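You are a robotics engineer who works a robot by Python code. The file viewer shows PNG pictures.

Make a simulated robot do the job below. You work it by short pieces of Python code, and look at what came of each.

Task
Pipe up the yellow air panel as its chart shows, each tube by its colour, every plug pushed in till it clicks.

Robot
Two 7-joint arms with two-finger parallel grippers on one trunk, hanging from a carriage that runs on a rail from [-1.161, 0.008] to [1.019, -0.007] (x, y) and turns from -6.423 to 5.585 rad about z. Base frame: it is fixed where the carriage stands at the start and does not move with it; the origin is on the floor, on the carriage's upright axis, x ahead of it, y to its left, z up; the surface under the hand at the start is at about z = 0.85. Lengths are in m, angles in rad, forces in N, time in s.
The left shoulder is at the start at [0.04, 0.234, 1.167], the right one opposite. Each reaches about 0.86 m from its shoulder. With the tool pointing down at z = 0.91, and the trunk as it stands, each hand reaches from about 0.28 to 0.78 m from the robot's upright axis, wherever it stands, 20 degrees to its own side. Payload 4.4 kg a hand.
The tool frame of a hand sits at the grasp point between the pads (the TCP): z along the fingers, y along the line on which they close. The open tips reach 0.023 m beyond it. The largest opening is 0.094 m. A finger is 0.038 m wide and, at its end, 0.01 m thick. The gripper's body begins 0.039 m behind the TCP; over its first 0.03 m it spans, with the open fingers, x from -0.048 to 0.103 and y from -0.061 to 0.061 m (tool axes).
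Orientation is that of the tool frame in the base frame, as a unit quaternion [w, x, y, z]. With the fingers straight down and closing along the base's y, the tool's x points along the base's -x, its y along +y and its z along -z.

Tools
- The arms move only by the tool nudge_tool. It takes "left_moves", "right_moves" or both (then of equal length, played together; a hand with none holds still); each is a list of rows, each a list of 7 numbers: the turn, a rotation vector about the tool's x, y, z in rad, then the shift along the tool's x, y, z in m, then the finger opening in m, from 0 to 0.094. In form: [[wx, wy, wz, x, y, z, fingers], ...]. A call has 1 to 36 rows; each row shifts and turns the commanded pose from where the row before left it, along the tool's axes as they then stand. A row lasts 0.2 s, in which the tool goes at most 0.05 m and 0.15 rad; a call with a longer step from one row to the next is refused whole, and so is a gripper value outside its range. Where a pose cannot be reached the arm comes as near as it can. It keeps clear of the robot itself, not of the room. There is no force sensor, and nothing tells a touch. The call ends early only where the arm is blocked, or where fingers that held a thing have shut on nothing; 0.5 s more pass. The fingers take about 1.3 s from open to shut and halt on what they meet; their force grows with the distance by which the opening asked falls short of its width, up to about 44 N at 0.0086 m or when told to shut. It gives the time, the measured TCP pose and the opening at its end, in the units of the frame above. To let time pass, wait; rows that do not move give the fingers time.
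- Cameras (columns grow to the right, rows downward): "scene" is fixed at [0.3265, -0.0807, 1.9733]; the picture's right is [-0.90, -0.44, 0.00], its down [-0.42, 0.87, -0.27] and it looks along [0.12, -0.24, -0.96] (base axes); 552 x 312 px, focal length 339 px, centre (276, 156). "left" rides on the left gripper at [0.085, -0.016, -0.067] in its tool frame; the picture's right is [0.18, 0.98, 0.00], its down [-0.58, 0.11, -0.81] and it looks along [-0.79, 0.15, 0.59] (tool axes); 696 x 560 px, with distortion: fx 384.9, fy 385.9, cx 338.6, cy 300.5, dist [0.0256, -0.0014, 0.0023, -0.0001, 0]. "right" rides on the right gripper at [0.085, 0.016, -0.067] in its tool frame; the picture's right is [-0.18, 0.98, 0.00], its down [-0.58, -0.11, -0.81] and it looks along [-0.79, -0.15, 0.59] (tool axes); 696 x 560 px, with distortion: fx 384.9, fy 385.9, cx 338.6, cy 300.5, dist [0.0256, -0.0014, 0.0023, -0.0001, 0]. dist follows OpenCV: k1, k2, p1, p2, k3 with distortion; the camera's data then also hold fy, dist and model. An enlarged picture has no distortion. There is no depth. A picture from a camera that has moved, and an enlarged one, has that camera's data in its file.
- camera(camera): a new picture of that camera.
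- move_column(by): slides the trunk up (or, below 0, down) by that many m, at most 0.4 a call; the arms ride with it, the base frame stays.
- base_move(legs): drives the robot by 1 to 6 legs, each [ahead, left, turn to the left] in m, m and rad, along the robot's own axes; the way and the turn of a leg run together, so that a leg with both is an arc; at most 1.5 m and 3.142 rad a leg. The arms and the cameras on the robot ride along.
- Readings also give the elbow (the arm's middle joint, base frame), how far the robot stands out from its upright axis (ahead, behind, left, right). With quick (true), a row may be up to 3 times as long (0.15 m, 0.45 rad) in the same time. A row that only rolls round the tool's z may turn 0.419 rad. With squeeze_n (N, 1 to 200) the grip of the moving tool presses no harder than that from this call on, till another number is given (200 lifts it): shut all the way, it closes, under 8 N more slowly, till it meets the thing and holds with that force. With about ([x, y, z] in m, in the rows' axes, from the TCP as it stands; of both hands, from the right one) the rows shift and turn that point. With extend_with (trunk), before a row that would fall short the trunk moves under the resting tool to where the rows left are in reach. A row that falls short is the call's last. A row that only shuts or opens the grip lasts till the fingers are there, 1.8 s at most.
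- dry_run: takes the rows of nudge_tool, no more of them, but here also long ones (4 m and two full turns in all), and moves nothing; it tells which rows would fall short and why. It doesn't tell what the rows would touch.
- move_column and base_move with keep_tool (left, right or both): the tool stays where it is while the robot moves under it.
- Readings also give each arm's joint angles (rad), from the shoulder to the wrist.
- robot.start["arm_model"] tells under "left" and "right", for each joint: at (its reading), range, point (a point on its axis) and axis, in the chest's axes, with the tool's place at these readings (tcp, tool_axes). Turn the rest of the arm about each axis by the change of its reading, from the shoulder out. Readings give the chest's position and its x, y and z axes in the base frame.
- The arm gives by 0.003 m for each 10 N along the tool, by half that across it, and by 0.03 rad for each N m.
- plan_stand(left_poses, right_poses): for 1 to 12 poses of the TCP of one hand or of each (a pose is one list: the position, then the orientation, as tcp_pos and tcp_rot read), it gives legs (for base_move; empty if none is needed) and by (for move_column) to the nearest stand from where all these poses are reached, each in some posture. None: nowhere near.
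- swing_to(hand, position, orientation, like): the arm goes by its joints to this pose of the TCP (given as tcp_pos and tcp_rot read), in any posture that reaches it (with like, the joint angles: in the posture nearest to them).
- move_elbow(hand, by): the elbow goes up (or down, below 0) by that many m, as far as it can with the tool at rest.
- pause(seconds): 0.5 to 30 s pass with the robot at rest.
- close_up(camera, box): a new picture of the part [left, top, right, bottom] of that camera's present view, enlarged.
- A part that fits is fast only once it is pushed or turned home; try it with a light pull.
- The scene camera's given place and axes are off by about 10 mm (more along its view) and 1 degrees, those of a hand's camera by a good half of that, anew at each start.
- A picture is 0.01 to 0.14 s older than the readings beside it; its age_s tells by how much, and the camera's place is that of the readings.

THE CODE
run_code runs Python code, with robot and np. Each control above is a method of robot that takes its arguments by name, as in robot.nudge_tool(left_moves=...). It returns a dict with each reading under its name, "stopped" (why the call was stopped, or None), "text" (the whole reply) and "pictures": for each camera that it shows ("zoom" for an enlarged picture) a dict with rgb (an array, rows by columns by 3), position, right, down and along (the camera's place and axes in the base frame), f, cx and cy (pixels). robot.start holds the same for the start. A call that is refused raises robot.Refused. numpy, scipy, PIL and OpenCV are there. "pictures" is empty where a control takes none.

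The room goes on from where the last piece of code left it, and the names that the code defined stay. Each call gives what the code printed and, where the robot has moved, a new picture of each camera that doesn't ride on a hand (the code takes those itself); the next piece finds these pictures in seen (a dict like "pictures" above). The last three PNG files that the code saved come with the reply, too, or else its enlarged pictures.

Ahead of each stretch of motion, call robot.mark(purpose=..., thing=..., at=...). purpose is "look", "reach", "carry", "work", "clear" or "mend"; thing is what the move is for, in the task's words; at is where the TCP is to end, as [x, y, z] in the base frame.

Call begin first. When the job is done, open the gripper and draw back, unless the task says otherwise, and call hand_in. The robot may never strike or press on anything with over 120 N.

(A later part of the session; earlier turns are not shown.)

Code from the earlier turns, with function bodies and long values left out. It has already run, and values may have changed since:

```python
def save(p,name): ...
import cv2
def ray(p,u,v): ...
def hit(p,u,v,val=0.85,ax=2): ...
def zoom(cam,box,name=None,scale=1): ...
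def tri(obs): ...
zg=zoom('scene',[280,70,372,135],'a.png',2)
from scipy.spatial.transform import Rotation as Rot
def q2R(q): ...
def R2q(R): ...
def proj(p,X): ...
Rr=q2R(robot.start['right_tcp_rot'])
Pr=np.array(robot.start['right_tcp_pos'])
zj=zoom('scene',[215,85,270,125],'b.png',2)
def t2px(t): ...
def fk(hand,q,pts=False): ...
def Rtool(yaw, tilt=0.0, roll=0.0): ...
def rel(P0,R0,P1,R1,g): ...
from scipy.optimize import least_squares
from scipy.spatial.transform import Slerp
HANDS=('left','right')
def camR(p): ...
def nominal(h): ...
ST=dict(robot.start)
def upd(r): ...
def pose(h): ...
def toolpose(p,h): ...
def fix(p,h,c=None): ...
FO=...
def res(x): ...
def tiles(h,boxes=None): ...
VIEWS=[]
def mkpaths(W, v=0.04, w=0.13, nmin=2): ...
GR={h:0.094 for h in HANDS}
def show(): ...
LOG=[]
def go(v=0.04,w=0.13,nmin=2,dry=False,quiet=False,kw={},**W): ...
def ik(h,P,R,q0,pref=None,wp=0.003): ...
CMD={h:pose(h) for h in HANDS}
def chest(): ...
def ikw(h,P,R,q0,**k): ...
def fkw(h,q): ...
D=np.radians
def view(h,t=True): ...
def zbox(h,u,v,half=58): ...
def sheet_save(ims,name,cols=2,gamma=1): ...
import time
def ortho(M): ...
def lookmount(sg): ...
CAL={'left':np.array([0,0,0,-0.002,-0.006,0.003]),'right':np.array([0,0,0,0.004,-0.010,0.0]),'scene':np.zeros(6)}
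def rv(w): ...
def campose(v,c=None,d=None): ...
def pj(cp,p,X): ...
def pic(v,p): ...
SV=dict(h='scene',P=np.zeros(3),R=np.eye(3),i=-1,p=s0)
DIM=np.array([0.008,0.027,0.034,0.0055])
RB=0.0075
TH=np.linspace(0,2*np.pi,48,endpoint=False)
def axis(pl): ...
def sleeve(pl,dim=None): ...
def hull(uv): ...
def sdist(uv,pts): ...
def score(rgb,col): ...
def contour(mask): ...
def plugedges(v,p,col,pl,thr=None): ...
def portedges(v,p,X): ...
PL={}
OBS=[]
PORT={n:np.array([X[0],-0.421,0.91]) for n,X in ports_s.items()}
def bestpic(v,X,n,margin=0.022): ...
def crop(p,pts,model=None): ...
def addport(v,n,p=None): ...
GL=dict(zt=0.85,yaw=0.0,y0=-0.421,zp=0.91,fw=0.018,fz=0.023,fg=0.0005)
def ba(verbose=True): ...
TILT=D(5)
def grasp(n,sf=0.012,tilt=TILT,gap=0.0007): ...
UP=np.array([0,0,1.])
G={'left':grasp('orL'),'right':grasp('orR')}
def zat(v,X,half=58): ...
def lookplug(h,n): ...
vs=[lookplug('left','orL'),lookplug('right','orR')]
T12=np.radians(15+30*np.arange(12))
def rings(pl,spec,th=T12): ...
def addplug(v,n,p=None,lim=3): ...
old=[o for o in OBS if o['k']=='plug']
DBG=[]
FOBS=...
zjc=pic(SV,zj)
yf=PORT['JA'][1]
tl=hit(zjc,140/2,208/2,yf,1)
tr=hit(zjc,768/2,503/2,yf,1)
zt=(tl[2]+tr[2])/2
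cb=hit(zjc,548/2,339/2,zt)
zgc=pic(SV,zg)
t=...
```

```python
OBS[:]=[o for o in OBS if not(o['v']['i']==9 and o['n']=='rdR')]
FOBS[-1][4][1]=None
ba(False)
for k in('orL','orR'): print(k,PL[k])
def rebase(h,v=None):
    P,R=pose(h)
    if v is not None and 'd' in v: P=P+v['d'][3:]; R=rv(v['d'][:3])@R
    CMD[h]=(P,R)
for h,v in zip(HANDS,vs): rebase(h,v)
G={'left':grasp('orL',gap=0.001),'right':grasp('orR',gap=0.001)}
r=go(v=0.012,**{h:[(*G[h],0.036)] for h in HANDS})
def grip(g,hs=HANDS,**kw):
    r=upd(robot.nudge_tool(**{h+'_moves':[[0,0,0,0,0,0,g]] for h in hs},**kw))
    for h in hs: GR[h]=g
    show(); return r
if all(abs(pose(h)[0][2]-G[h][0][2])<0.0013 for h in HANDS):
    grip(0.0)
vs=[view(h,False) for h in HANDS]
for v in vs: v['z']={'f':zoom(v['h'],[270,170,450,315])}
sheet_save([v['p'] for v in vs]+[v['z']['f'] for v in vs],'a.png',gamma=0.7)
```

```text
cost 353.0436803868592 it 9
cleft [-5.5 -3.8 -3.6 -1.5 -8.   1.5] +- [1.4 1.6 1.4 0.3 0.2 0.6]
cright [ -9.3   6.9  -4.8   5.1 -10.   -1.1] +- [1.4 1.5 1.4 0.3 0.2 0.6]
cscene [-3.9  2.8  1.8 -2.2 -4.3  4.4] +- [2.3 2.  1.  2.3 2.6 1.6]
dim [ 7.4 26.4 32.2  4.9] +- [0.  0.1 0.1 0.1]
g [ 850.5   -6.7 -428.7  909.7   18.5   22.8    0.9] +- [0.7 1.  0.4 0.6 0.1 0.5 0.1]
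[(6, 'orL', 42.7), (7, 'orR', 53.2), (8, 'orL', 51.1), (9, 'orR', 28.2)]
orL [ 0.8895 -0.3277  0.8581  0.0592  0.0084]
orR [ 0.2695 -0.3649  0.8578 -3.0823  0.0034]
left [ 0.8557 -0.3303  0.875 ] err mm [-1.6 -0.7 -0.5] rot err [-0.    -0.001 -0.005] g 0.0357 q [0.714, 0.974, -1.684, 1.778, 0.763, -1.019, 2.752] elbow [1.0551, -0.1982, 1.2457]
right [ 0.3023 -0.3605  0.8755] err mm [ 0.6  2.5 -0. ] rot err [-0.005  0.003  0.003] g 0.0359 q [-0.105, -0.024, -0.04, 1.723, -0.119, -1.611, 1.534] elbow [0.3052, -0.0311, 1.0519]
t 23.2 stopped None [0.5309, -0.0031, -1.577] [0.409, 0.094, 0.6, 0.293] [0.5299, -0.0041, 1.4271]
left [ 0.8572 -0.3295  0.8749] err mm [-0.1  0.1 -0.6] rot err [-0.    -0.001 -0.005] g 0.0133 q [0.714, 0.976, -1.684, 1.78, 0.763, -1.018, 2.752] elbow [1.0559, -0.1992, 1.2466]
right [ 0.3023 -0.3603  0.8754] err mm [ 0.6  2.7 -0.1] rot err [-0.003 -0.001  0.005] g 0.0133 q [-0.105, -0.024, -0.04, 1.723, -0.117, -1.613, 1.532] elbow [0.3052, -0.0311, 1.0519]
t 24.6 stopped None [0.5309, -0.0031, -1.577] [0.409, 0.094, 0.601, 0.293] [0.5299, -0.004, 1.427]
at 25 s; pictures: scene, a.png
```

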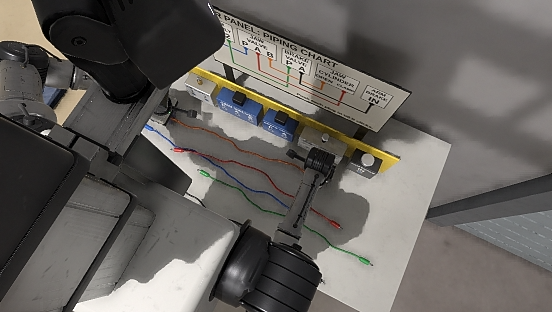

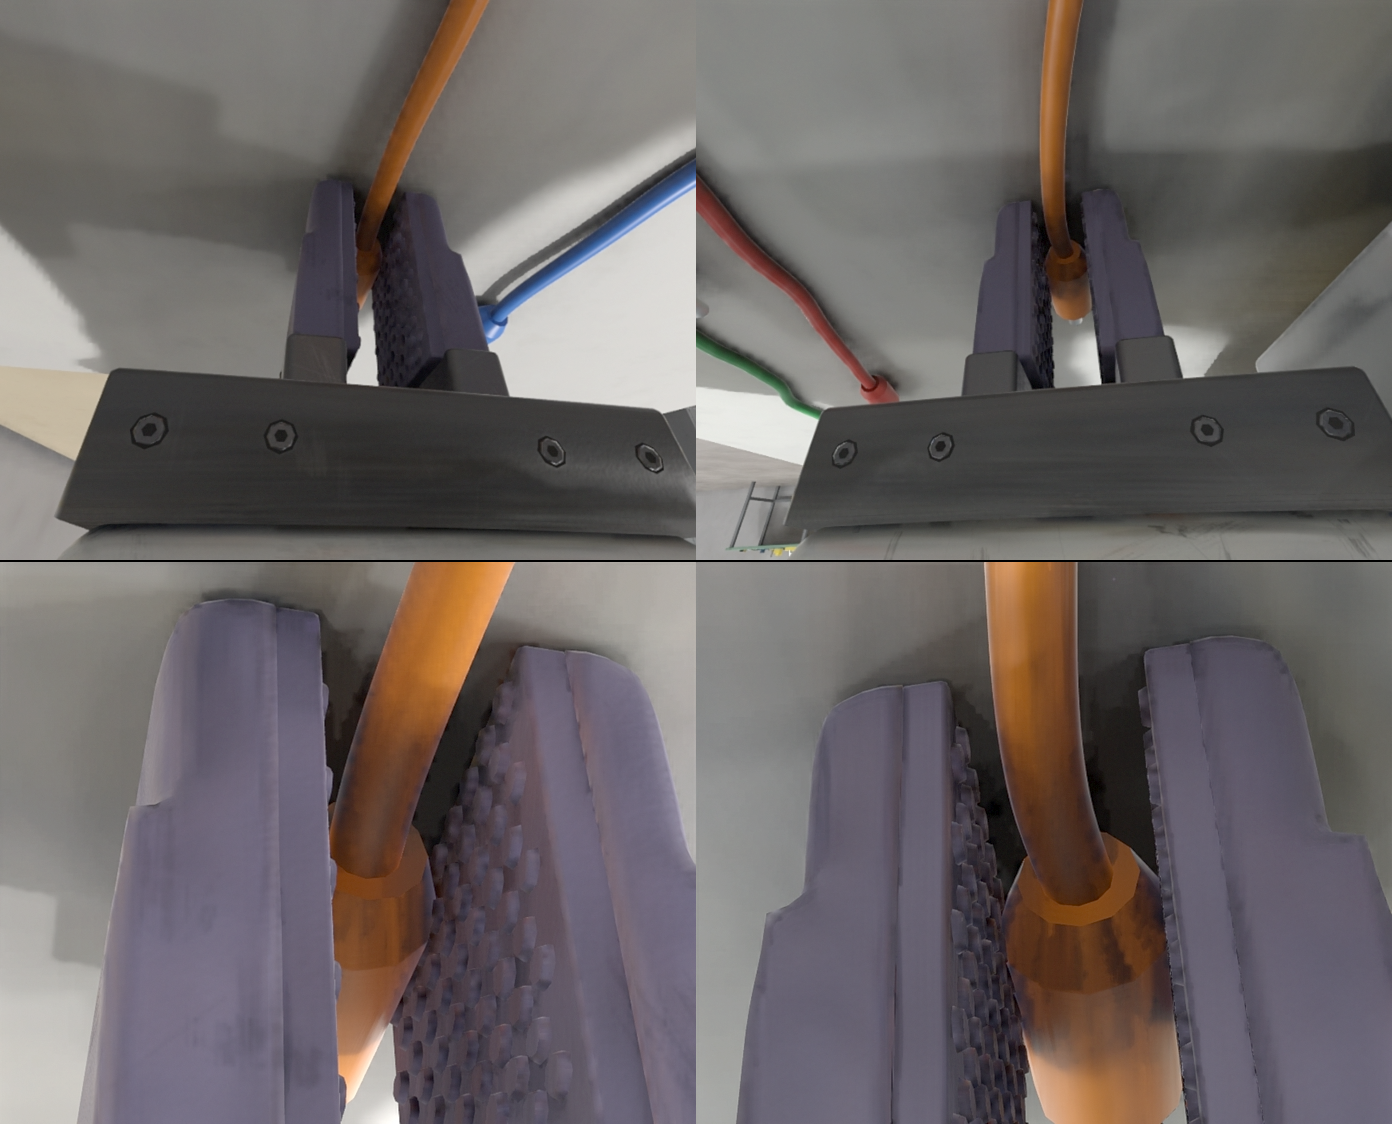

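```python
GB={'left':[310,235,426,328],'right':[315,235,431,328]}
REF={};INH={}
def inhand(h,n):
    P,R=pose(h); pl=PL[n].copy(); pl[2]=0.8576; s=R.T@(pl[:3]-P); s[1]=0; a=R.T@np.array([np.cos(pl[3]),np.sin(pl[3]),0]); a[1]=0; a/=np.linalg.norm(a)
    INH[h]=(s,a); REF[h]=zoom(h,GB[h]); print(h,'in hand',s,a)
inhand('left','orL');inhand('right','orR')
def Nrm(): return np.array([-GL['yaw'],1,0])/np.hypot(1,GL['yaw'])
def atport(h,n,gap,dz=0):
    # gap: shoulder to face
    s,a=INH[h]; N=Nrm(); R=Rtool(np.arctan2(-N[1],-N[0]),np.arctan2(a[2],-a[0]))
    return PORT[n]+N*gap+dz*UP-R@s,R
def yawof(R): return np.arctan2(-R[1,0],-R[0,0])
def mid(Ra,Rb,t): return Slerp([0,1],Rot.from_matrix([Ra,Rb]))(t).as_matrix()
TG={'left':'JB','right':'OP'}
W={}
for h in HANDS:
    P0,R0_=CMD[h]; P1,R1=atport(h,TG[h],0.024)
    W[h]=[(P0+np.array([0.1*(P1[0]-P0[0]),0.002,0.04]),mid(R0_,R1,0.1),0),(P1+Nrm()*0.02+0.003*UP,mid(R0_,R1,0.97),0),(P1,R1,0)]
robot.mark(purpose='carry',thing='orange tube',at=list(map(float,W['left'][-1][0])))
r=go(v=0.03,w=0.12,**W)
def lookports(h,names=None,save_=True):
    v=view(h,False); v['z']={}
    for n in names or PORT:
        cp=campose(v)
        if (PORT[n]-cp[0])@cp[1][:,2]<0.03: continue
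        u,w=proj(pic(v,v['p']),PORT[n])
        if 10<u<686 and 0<w<400: v['z'][n]=zbox(h,u,w); addport(v,n)
    v['z']['g']=zoom(h,GB[h]); return v
DBG=[]
vs=[lookports(h) for h in HANDS]
sheet_save([v['p'] for v in vs],'a.png',gamma=0.7)
sheet_save([REF[h] for h in HANDS]+[v['z']['g'] for v in vs],'b.png',gamma=0.7)
zs=[zat(SV,PORT[TG[h]]+Nrm()*0.02,23) for h in HANDS]
sheet_save(zs+DBG,'c.png',cols=2,gamma=0.7)
```

```text
left in hand [-0.0307  0.      0.0201] [-0.9961  0.      0.0879]
right in hand [-0.0314  0.      0.0206] [-0.9963  0.      0.086 ]
left [ 0.5819 -0.372   0.9268] err mm [-0.3  1.  -0.2] rot err [ 0.007 -0.002  0.003] g 0.0133 q [1.037, 0.38, -1.951, 1.752, 0.833, -1.164, 1.649] elbow [0.8731, -0.3487, 1.2334]
right [ 0.3721 -0.3703  0.9251] err mm [ 0.2  0.5 -2.4] rot err [-0.007  0.003  0.005] g 0.0133 q [0.019, 0.286, -0.522, 1.864, 0.208, -1.653, 0.567] elbow [0.1996, -0.0776, 1.0641]
t 28.4 stopped None [0.5309, -0.0031, -1.577] [0.429, 0.094, 0.419, 0.399] [0.5294, -0.0035, 1.4294]
fail 12 JA
fail 12 JB
at 28 s; pictures: scene, a.png, b.png, c.png
```

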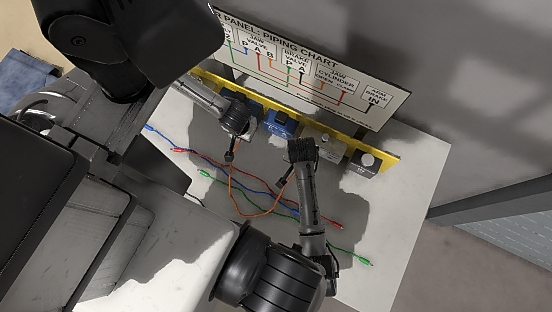

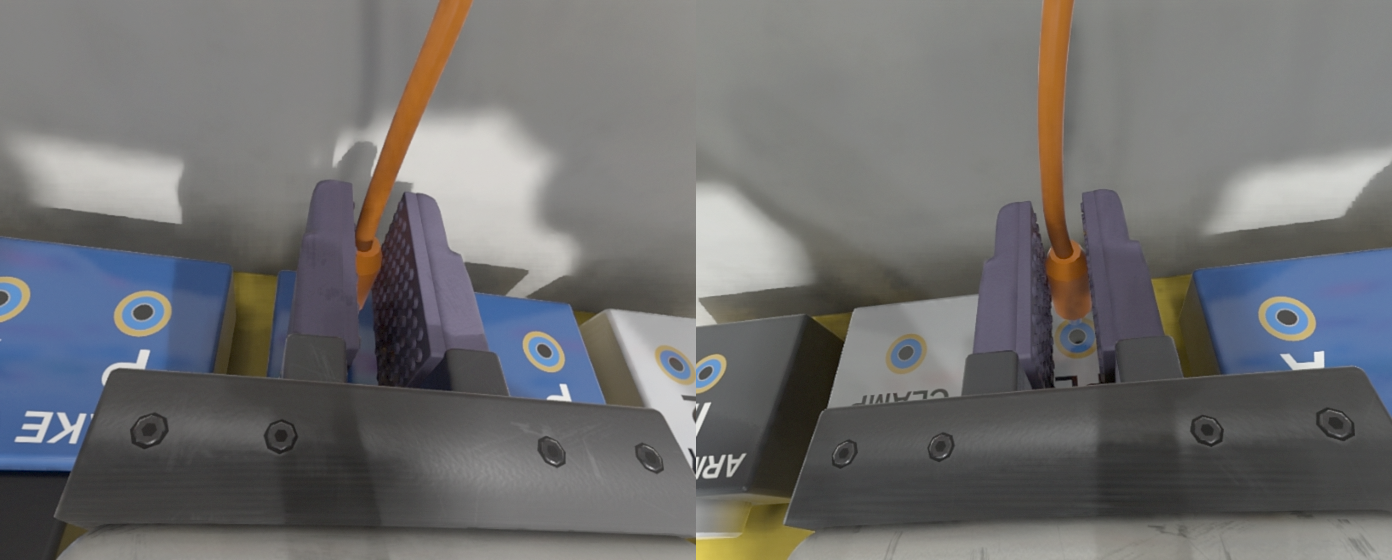

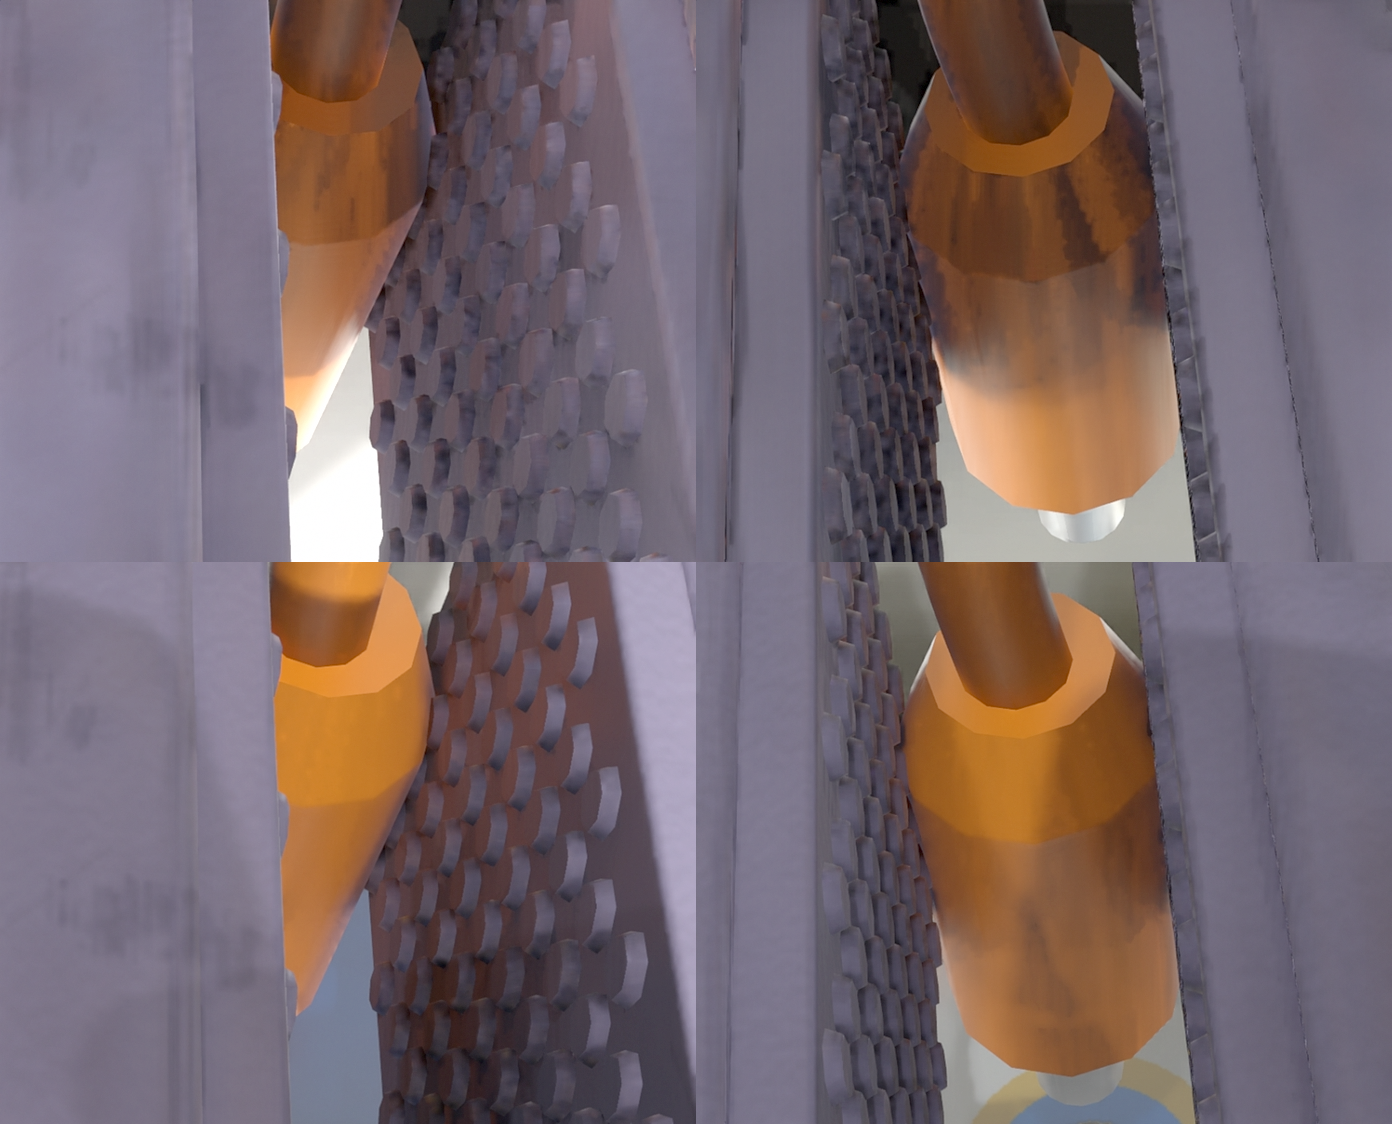

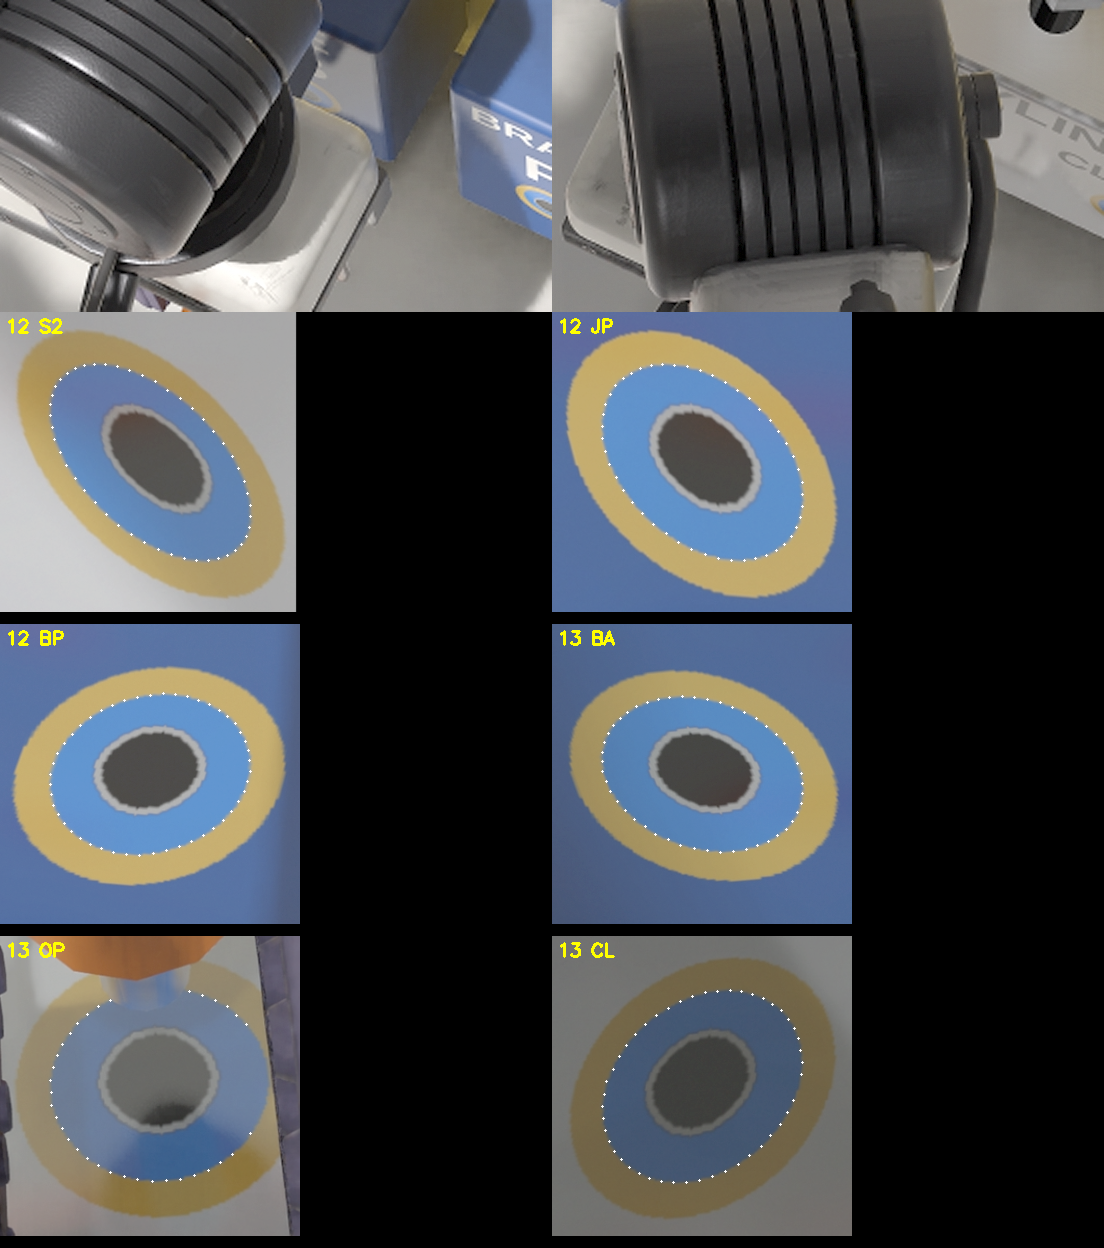

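```python
ba(False)
print(np.diff([PORT[n][0] for n in PORT]),PORT['JB'],PORT['OP'])
def truepose(v): d=v.get('d',np.zeros(6)); return v['P']+d[3:],rv(d[:3])@v['R']
def offs(v,n):
    h=v['h']; P,R=truepose(v); s,a=INH[h]; N=Nrm(); E=np.array([N[1],-N[0],0]); B=np.array([E,N,UP])
    sh=B@(P+R@s-PORT[n]); ax=B@(R@a); tip=sh+ax*0.014
    print(h,n,'d',(v.get('d',np.zeros(6))*1e3).round(1),'shoulder mm',(sh*1e3).round(2),'tip',(tip*1e3).round(2),'axis',ax); return sh,tip
ims=[]
def overlay(v,p,n=None):
    h=v['h'];P,R=truepose(v); s,a=INH[h]; aw=R@a; pl=np.r_[P+R@s,np.arctan2(aw[1],aw[0]),np.arcsin(aw[2])]
    im=(255*(p['rgb']/255)**0.7).astype(np.uint8).copy()
    for spec in[(0,0.0075),(-0.026,0.0075),(-0.032,0.005),(0.012,0.003),(0.014,0.0012)]:
        cv2.polylines(im,[np.round(pj(campose(v),p,rings(pl,[spec],TH))).astype(np.int32)],True,(0,255,0),1)
    if n: cv2.polylines(im,[np.round(pj(campose(v),p,PORT[n]+0.003*np.c_[np.cos(TH),0*TH,np.sin(TH)])).astype(np.int32)],True,(255,0,0),1)
    return im
for v in vs: offs(v,TG[v['h']]); ims.append(overlay(v,v['z']['g'],TG[v['h']]))
sheet_save(ims,'a.png')
```

```text
cost 419.26639561060387 it 9
cleft [-4.9 -3.1 -3.3 -1.6 -7.9  1.5] +- [1.1 1.4 1.3 0.3 0.2 0.6]
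cright [ -8.7   7.5  -4.9   5.1 -10.   -1.2] +- [1.2 1.4 1.3 0.3 0.2 0.6]
cscene [-5.4  0.9  2.7 -4.7 -2.9  3.2] +- [2.2 1.7 0.9 1.9 2.4 1.5]
dim [ 7.4 26.3 32.2  4.9] +- [0.  0.1 0.1 0.1]
g [ 850.7   -6.5 -428.7  909.9   18.5   22.8    0.9] +- [0.7 0.9 0.3 0.6 0.1 0.5 0.1]
[(6, 'orL', 43.5), (7, 'orR', 53.8), (8, 'orL', 51.7), (9, 'orR', 27.5), (13, 'BA', 12.3), (13, 'OP', 12.2)]
[-0.0501 -0.0699 -0.0504 -0.0501 -0.0751 -0.0501 -0.085  -0.0801 -0.1052] [ 0.5816 -0.4293  0.9099] [ 0.3713 -0.4279  0.9099]
left JB d [ 1.3  0.8 -1.2  0.4 -0.4 -0.3] shoulder mm [ 0.45 24.75 -1.04] tip [ 0.46 10.75 -1.17] axis [ 0.0011 -1.     -0.0087]
right OP d [ 1.8  0.9  0.3  0.3  0.8 -0. ] shoulder mm [ 0.84 25.26 -2.5 ] tip [ 0.91 11.26 -2.42] axis [ 0.0053 -1.      0.0055]
at 28 s; pictures: a.png
```

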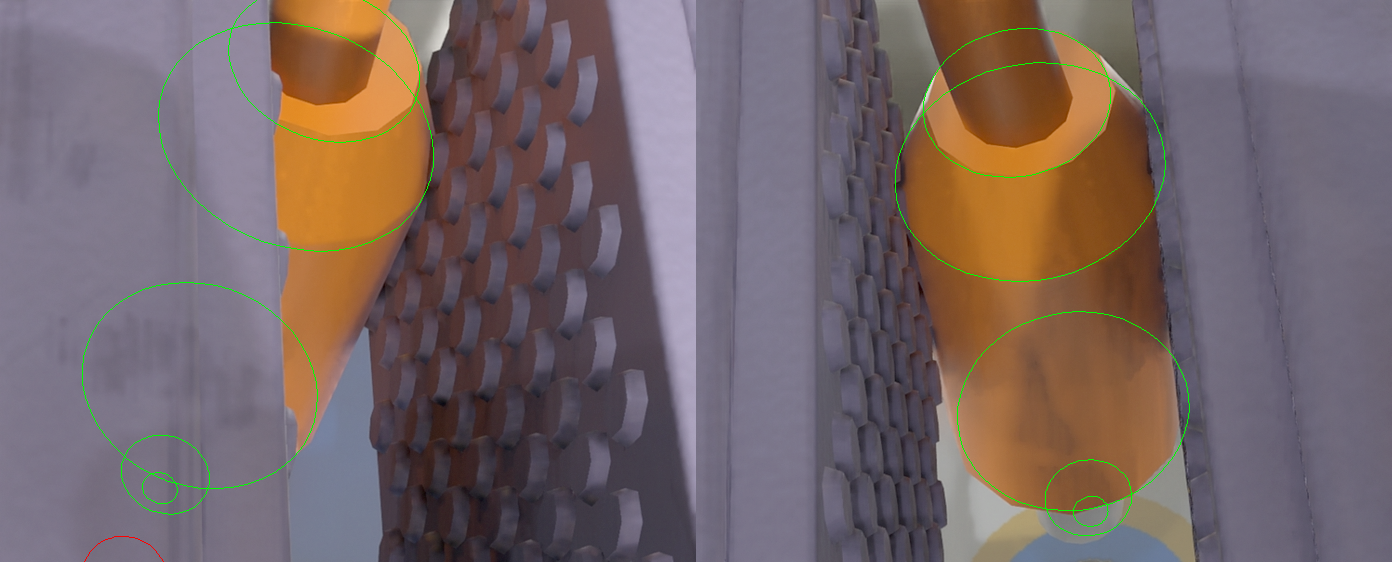

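```python
INH['right']=(INH['right'][0]+np.array([0,-0.0004,-0.0002]),INH['right'][1])
def locate(v):
    ob=[o for o in OBS if o['v'] is v and o['k']=='port']
    circ=RB*np.c_[np.cos(TH),GL['yaw']*np.cos(TH),np.sin(TH)]
    def f(d): return np.concatenate([np.sqrt(8/len(o['pts']))/0.5*sdist(pj(campose(v,None,d),o['p'],PORT[o['n']]+circ),o['pts']) for o in ob]+[d/np.array([.002]*3+[.0006]*3)])
    s=least_squares(f,np.zeros(6),x_scale=1e-3,diff_step=None); v['d']=s.x
    if s.cost>25: print('high cost',s.cost,[o['n'] for o in ob])
def measure(hs=HANDS,name='a.png'):
    out={};ims=[];ps=[]
    for h in hs:
        v=lookports(h); locate(v); out[h]=(v,*offs(v,TG[h])); ims.append(overlay(v,v['z']['g'],TG[h])); ps.append((255*(v['p']['rgb']/255)**0.7).astype(np.uint8))
    sheet_save(ps+ims,name); return out
def shift(d,v=0.004,nmin=2,**k):
    N=Nrm(); B=np.array([[N[1],-N[0],0],N,UP])
    return go(v=v,nmin=nmin,**{h:[(CMD[h][0]+B.T@np.array(x),CMD[h][1],GR[h]) for x in np.atleast_2d(xs)] for h,xs in d.items()},**k)
robot.mark(purpose='work',thing='orange tube plugs',at=list(map(float,atport('left','JB',0)[0])))
d={}
for v in vs:
    sh,tip=offs(v,TG[v['h']]); d[v['h']]=np.array([0,0.002,0])-tip
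shift(d)
GB={'left':[310,245,426,338],'right':[315,245,431,338]}
M=measure()
```

```text
left JB d [ 1.3  0.8 -1.2  0.4 -0.4 -0.3] shoulder mm [ 0.45 24.75 -1.04] tip [ 0.46 10.75 -1.17] axis [ 0.0011 -1.     -0.0087]
right OP d [ 1.8  0.9  0.3  0.3  0.8 -0. ] shoulder mm [ 0.44 25.28 -2.3 ] tip [ 0.52 11.28 -2.22] axis [ 0.0053 -1.      0.0055]
left [ 0.5804 -0.3823  0.9273] err mm [-1.3 -0.6 -0.9] rot err [ 0.006 -0.     0.002] g 0.0133 q [1.044, 0.375, -1.943, 1.73, 0.85, -1.159, 1.627] elbow [0.8729, -0.3511, 1.2392]
right [ 0.3727 -0.3778  0.9298] err mm [1.4 2.3 0.1] rot err [-0.007  0.003  0.005] g 0.0133 q [0.042, 0.281, -0.517, 1.85, 0.215, -1.662, 0.56] elbow [0.2054, -0.0845, 1.0668]
t 29.5 stopped None [0.5309, -0.0031, -1.577] [0.434, 0.094, 0.417, 0.397] [0.5293, -0.0036, 1.4294]
fail 14 JA
fail 14 JB
left JB d [ 0.8  0.2 -2.   0.7  0.7  0.5] shoulder mm [-0.73 15.44  0.31] tip [-0.73  1.44  0.22] axis [ 0.0002 -1.     -0.0068]
right OP d [ 1.9  1.5 -0.9 -0.7 -0.8 -1.5] shoulder mm [ 0.05 16.24  0.95] tip [0.11 2.24 1.02] axis [ 0.004  -1.      0.0053]
at 30 s; pictures: scene, a.png
```

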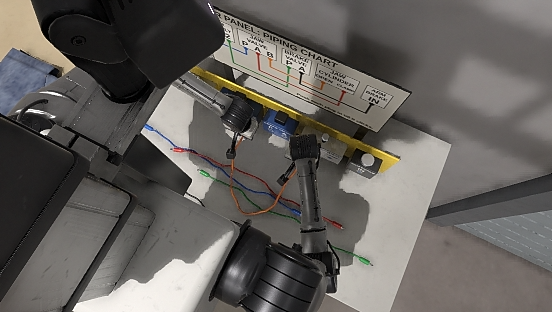

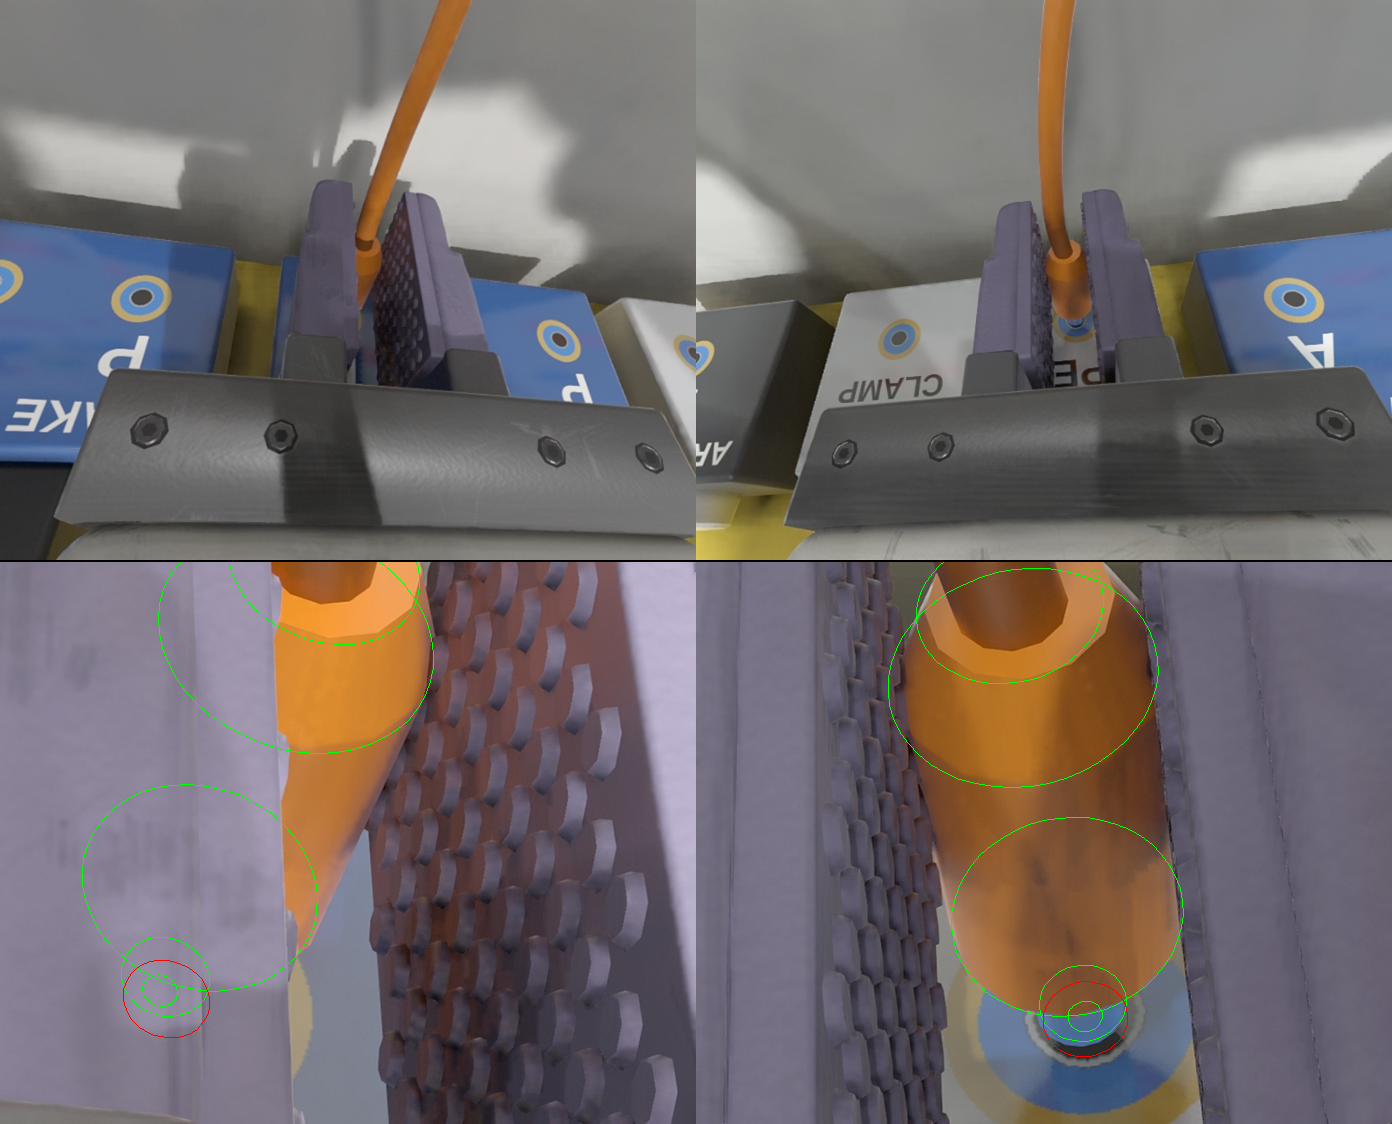

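```python
d={}
for h,(v,sh,tip) in M.items():
    d[h]=[[-tip[0],-0.001,-tip[2]],[-tip[0],0.008-sh[1],-tip[2]]]
shift(d,v=0.003)
M=measure()
```

```text
left [ 0.5821 -0.3864  0.9256] err mm [-0.3  2.8 -2.4] rot err [ 0.003 -0.003 -0.   ] g 0.0133 q [1.047, 0.372, -1.937, 1.716, 0.857, -1.155, 1.611] elbow [0.8689, -0.3517, 1.2406]
right [ 0.3729 -0.385   0.9261] err mm [ 1.8  3.4 -2.6] rot err [-0.004  0.003  0.005] g 0.0133 q [0.059, 0.278, -0.515, 1.826, 0.223, -1.655, 0.55] elbow [0.2059, -0.0914, 1.0662]
t 30.9 stopped None [0.5309, -0.0031, -1.577] [0.436, 0.094, 0.417, 0.395] [0.5281, -0.0032, 1.4283]
fail 16 JA
fail 16 JB
left JB d [ 1.4  4.2 -1.  -0.4 -0.3  2. ] shoulder mm [-0.22 10.35  0.22] tip [-0.24 -3.65  0.15] axis [-0.0015 -1.     -0.0045]
right OP d [ 1.2 -0.6  2.5 -1.3 -0.6  0.7] shoulder mm [-0.11  9.22 -0.63] tip [-0.01 -4.78 -0.58] axis [ 0.0074 -1.      0.0033]
at 31 s; pictures: scene, a.png
```

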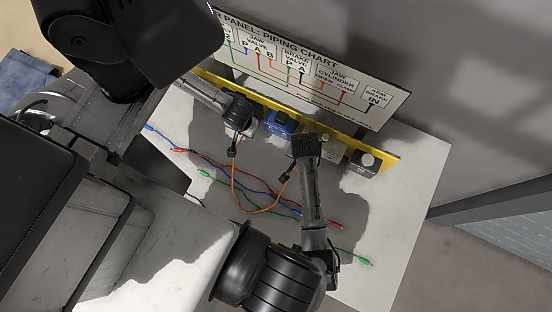

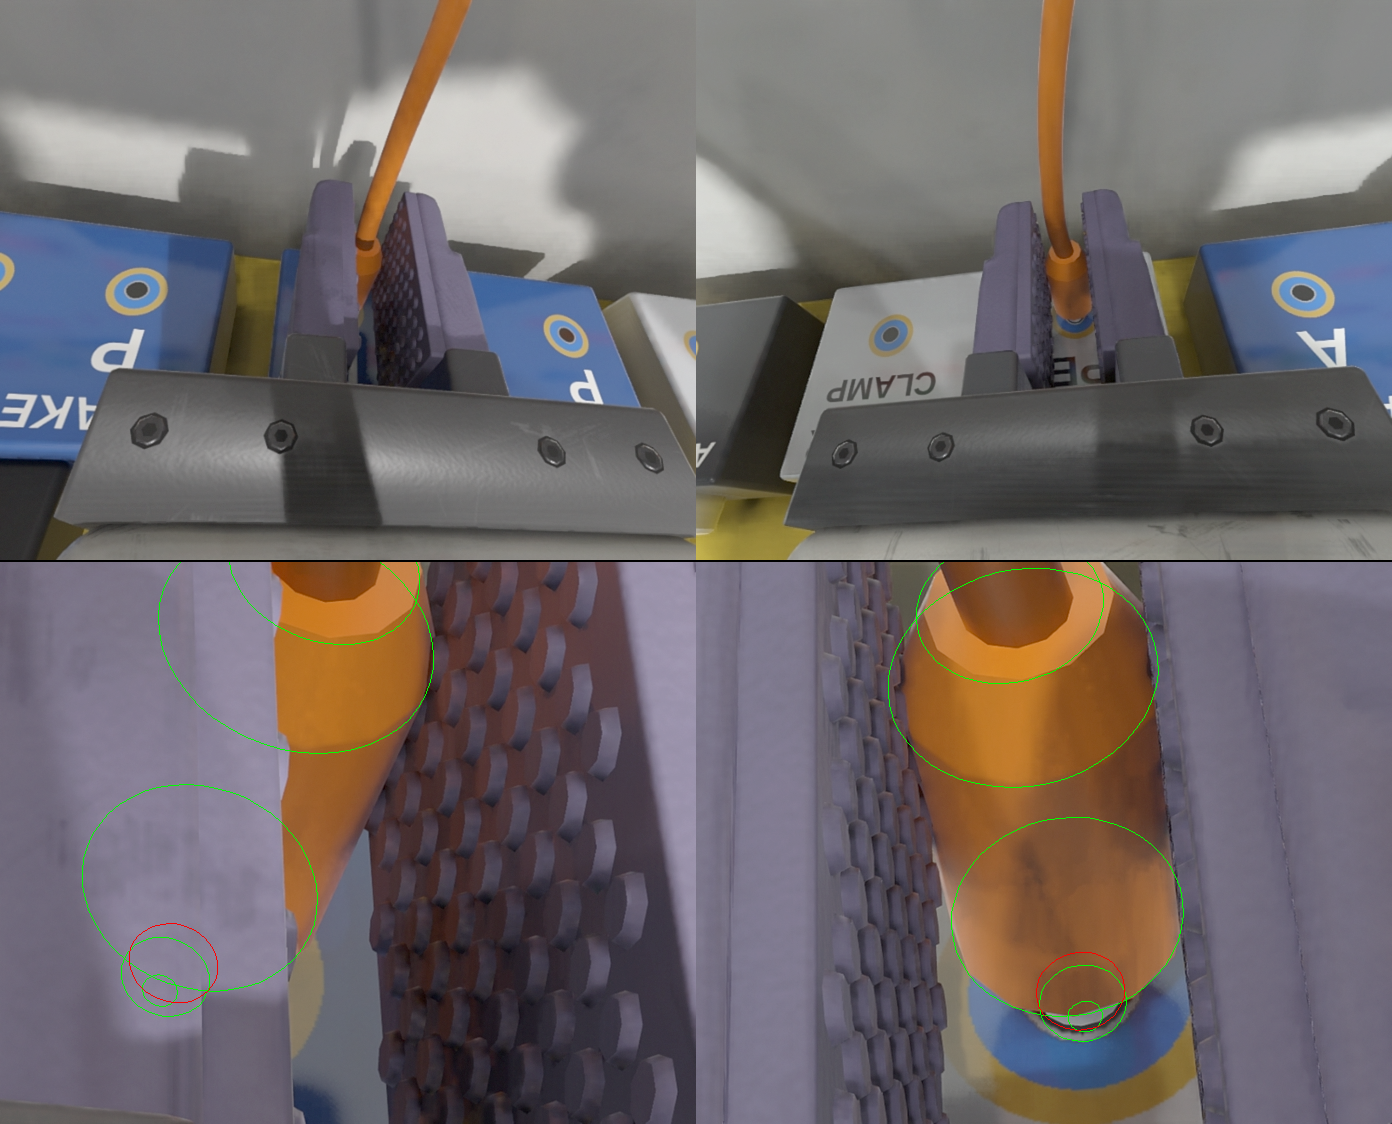

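```python
shift({'left':[0,-0.008,0],'right':[0,-0.008,0.0005]},v=0.003)
M=measure()
```

```text
left [ 0.5826 -0.3904  0.9266] err mm [ 0.2  6.8 -1.4] rot err [ 0.007 -0.005  0.001] g 0.0133 q [1.051, 0.37, -1.932, 1.7, 0.869, -1.152, 1.595] elbow [0.8725, -0.3526, 1.2414]
right [ 0.371  -0.3898  0.9264] err mm [-0.1  6.6 -2.8] rot err [-0.002 -0.     0.005] g 0.0133 q [0.075, 0.272, -0.513, 1.808, 0.227, -1.658, 0.546] elbow [0.21, -0.0972, 1.0657]
t 31.7 stopped None [0.5309, -0.0031, -1.577] [0.438, 0.094, 0.416, 0.393] [0.5291, -0.0013, 1.427]
fail 18 JA
fail 18 JB
left JB d [-0.5  0.4 -1.9 -1.1 -0.3  1.1] shoulder mm [-0.27  6.39  0.22] tip [-0.28 -7.61  0.12] axis [-0.0009 -1.     -0.007 ]
right OP d [ 1.2  2.7  0.3  0.7 -0.4  0.5] shoulder mm [-0.07  4.71 -0.61] tip [ 0.01 -9.29 -0.6 ] axis [ 0.0053 -1.      0.0004]
at 32 s; pictures: scene, a.png
```

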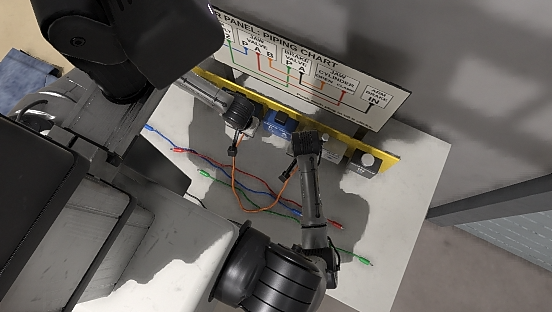

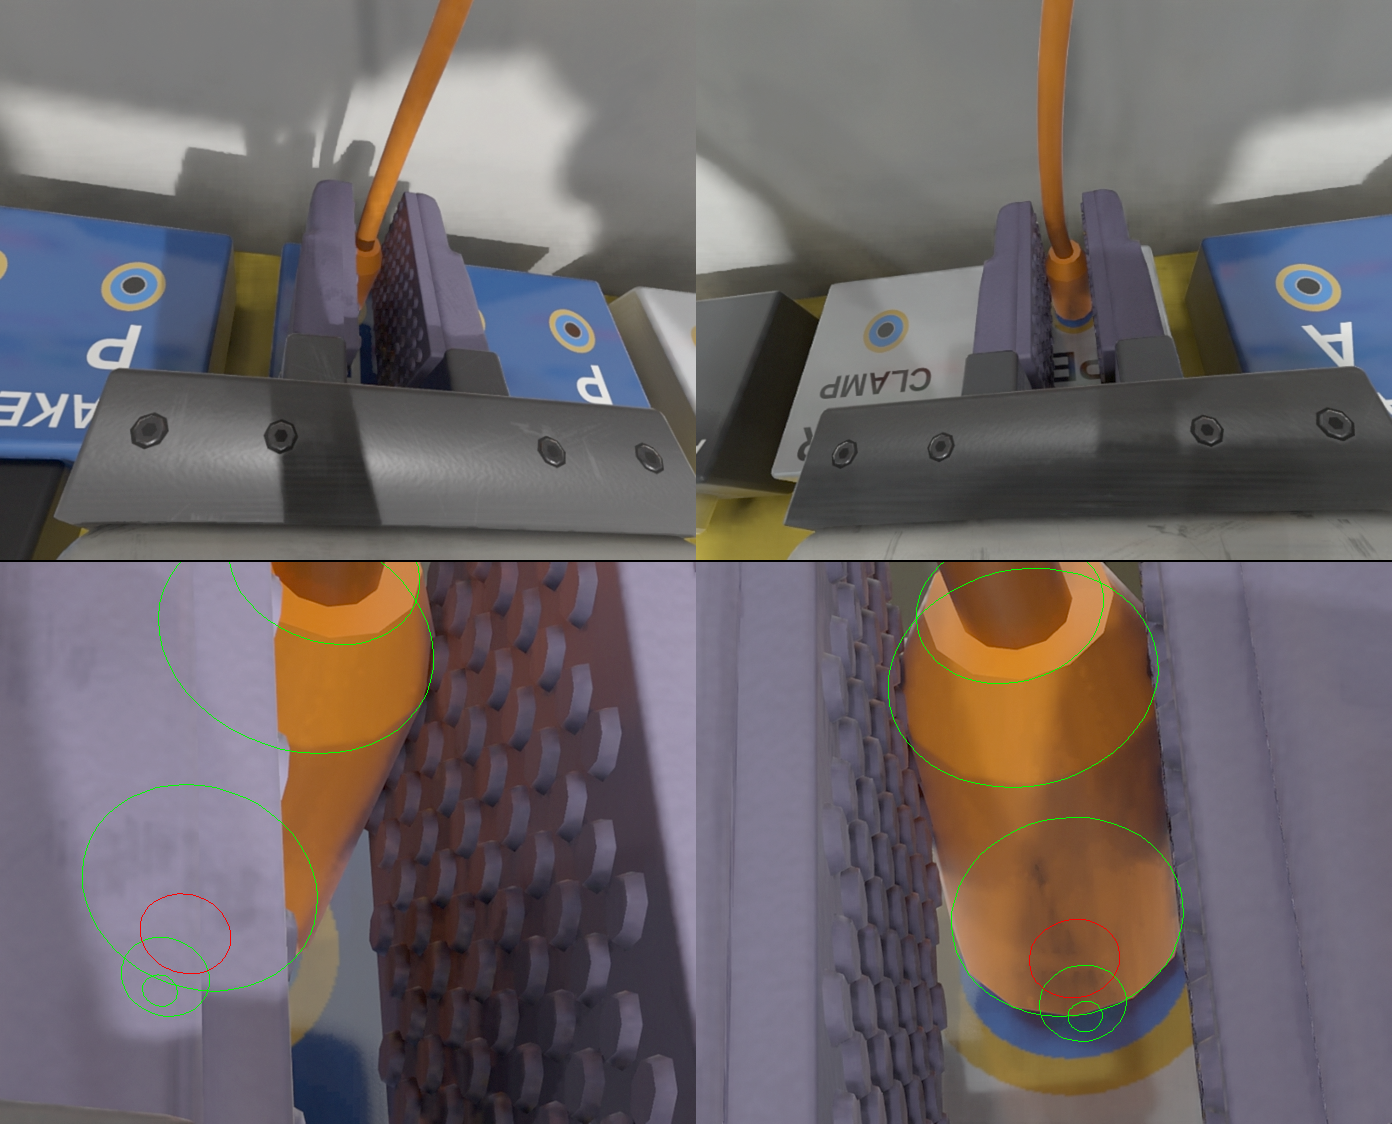

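```python
print(ST['chest axes'],LOG[-2][1]['chest axes'],LOG[-3][1]['chest axes'])
shift({'left':[0,-0.005,0],'right':[0,-0.005,0.0]},v=0.003)
M=measure(); print(ST['chest axes'])
```

```text
[[-0.0063, -1.0, -0.002], [1.0, -0.0063, 0.0001], [-0.0001, -0.002, 1.0]] [[-0.0063, -1.0, -0.0008], [1.0, -0.0063, 0.0002], [-0.0002, -0.0008, 1.0]] [[-0.0063, -1.0, 0.0], [1.0, -0.0063, -0.0001], [0.0001, 0.0, 1.0]]
left [ 0.5812 -0.393   0.9279] err mm [-1.1  9.2 -0.1] rot err [ 0.007 -0.004  0.003] g 0.0133 q [1.065, 0.365, -1.944, 1.691, 0.885, -1.14, 1.593] elbow [0.8727, -0.3558, 1.2446]
right [ 0.3713 -0.3936  0.9266] err mm [ 0.3  7.8 -2.6] rot err [0.001 0.003 0.005] g 0.0133 q [0.087, 0.269, -0.511, 1.796, 0.232, -1.66, 0.543] elbow [0.2114, -0.0971, 1.0646]
t 32.8 stopped None [0.5309, -0.0031, -1.577] [0.44, 0.094, 0.415, 0.392] [0.5297, -0.0009, 1.4284]
fail 20 JA
fail 20 JB
left JB d [ 0.8  0.4 -3.2  0.3 -0.1 -0.3] shoulder mm [-0.28  3.97  0.16] tip [ -0.29 -10.03   0.05] axis [-0.0008 -1.     -0.0082]
fail 21 OP
right OP d [ 1.7  0.7 -1.   0.5 -0.1  0.5] shoulder mm [-0.06  1.28 -0.59] tip [ -0.   -12.72  -0.64] axis [ 0.004 -1.    -0.003]
[[-0.0062, -1.0, -0.0029], [1.0, -0.0062, 0.0003], [-0.0003, -0.0029, 1.0]]
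at 33 s; pictures: scene, a.png
```

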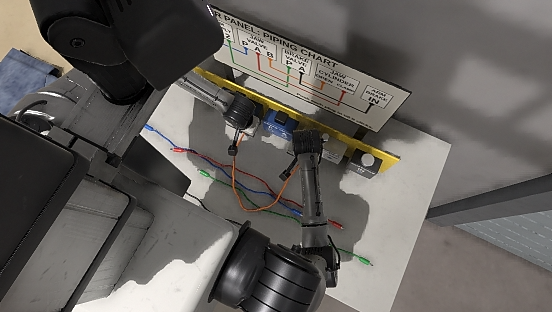

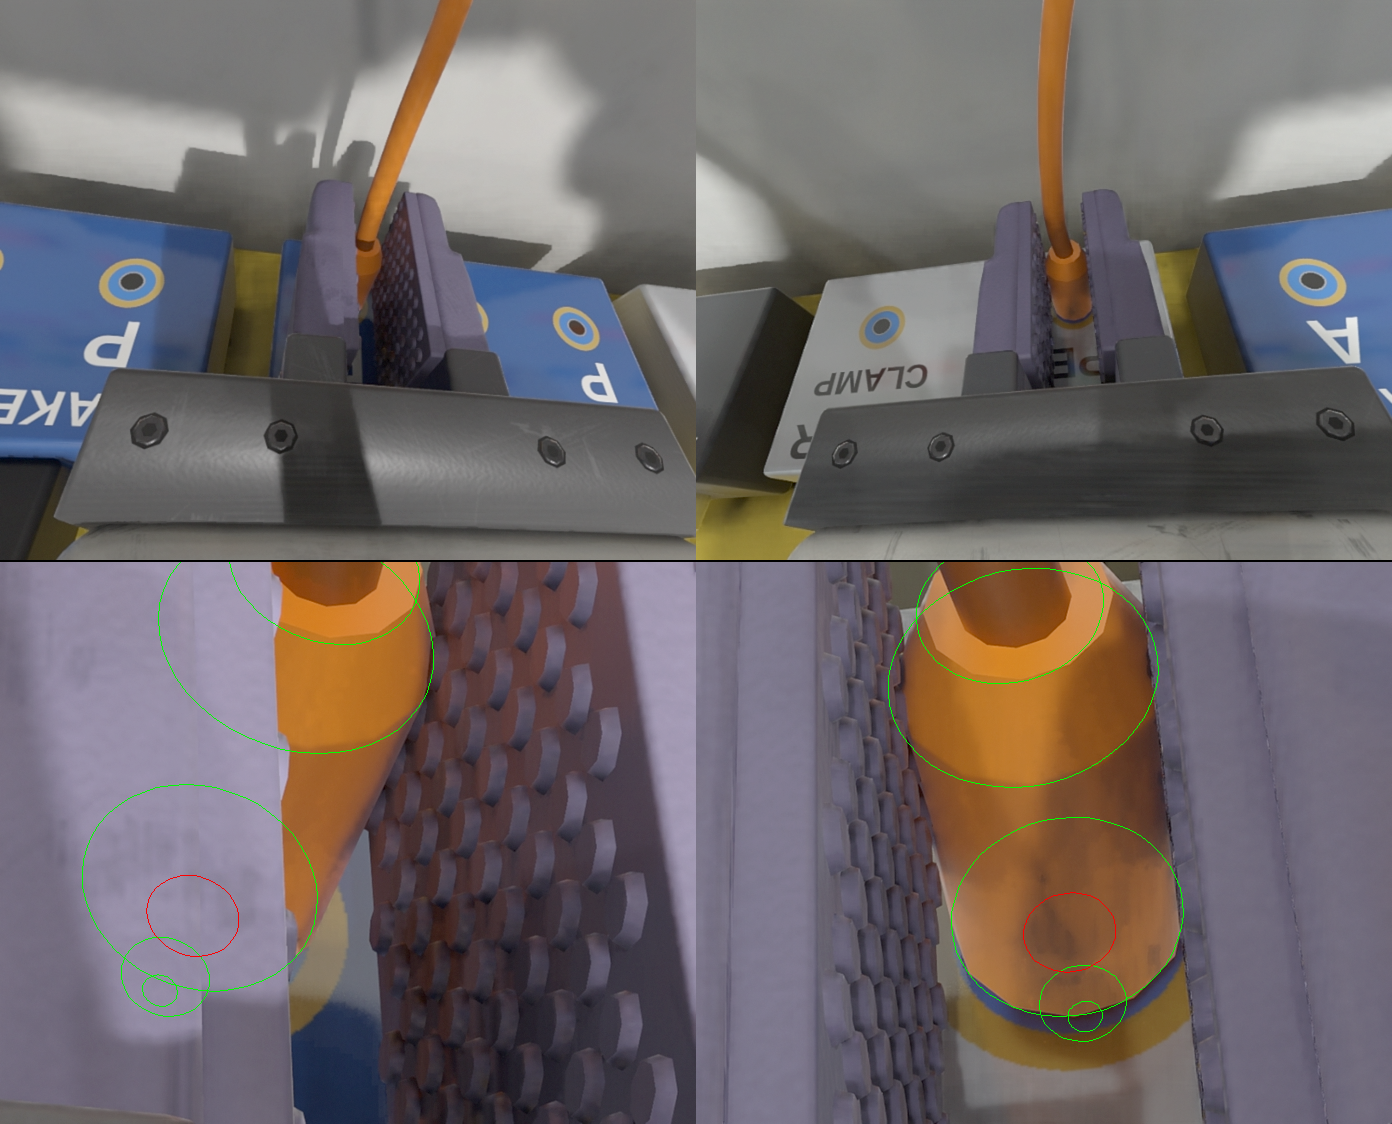

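```python
shift({'left':[0,-0.005,0],'right':[0,-0.003,0.0]},v=0.003)
M=measure(); print(ST['chest axes'])
```

```text
left [ 0.5807 -0.3975  0.9281] err mm [-1.6  9.7  0.1] rot err [ 0.012 -0.006  0.003] g 0.0133 q [1.068, 0.363, -1.941, 1.679, 0.897, -1.136, 1.578] elbow [0.8678, -0.3553, 1.2432]
right [ 0.3714 -0.3964  0.9273] err mm [ 0.4  8.  -1.9] rot err [0.001 0.003 0.005] g 0.0133 q [0.091, 0.267, -0.51, 1.791, 0.234, -1.66, 0.541] elbow [0.2105, -0.1049, 1.0684]
t 33.5 stopped None [0.5309, -0.0031, -1.577] [0.443, 0.094, 0.414, 0.391] [0.5296, -0.0007, 1.4284]
fail 22 JA
fail 22 JB
left JB d [ 0.7  1.  -2.4  0.7  0.7 -0.3] shoulder mm [-0.27  0.33  0.16] tip [ -0.27 -13.67  -0.01] axis [ 0.0001 -0.9999 -0.0124]
fail 23 OP
right OP d [ 2.4  0.9 -1.5  0.4  0.9 -0.2] shoulder mm [-0.06 -0.53 -0.6 ] tip [ -0.01 -14.53  -0.65] axis [ 0.0034 -1.     -0.0036]
[[-0.0063, -1.0, -0.003], [1.0, -0.0063, 0.0002], [-0.0002, -0.003, 1.0]]
at 33 s; pictures: scene, a.png
```

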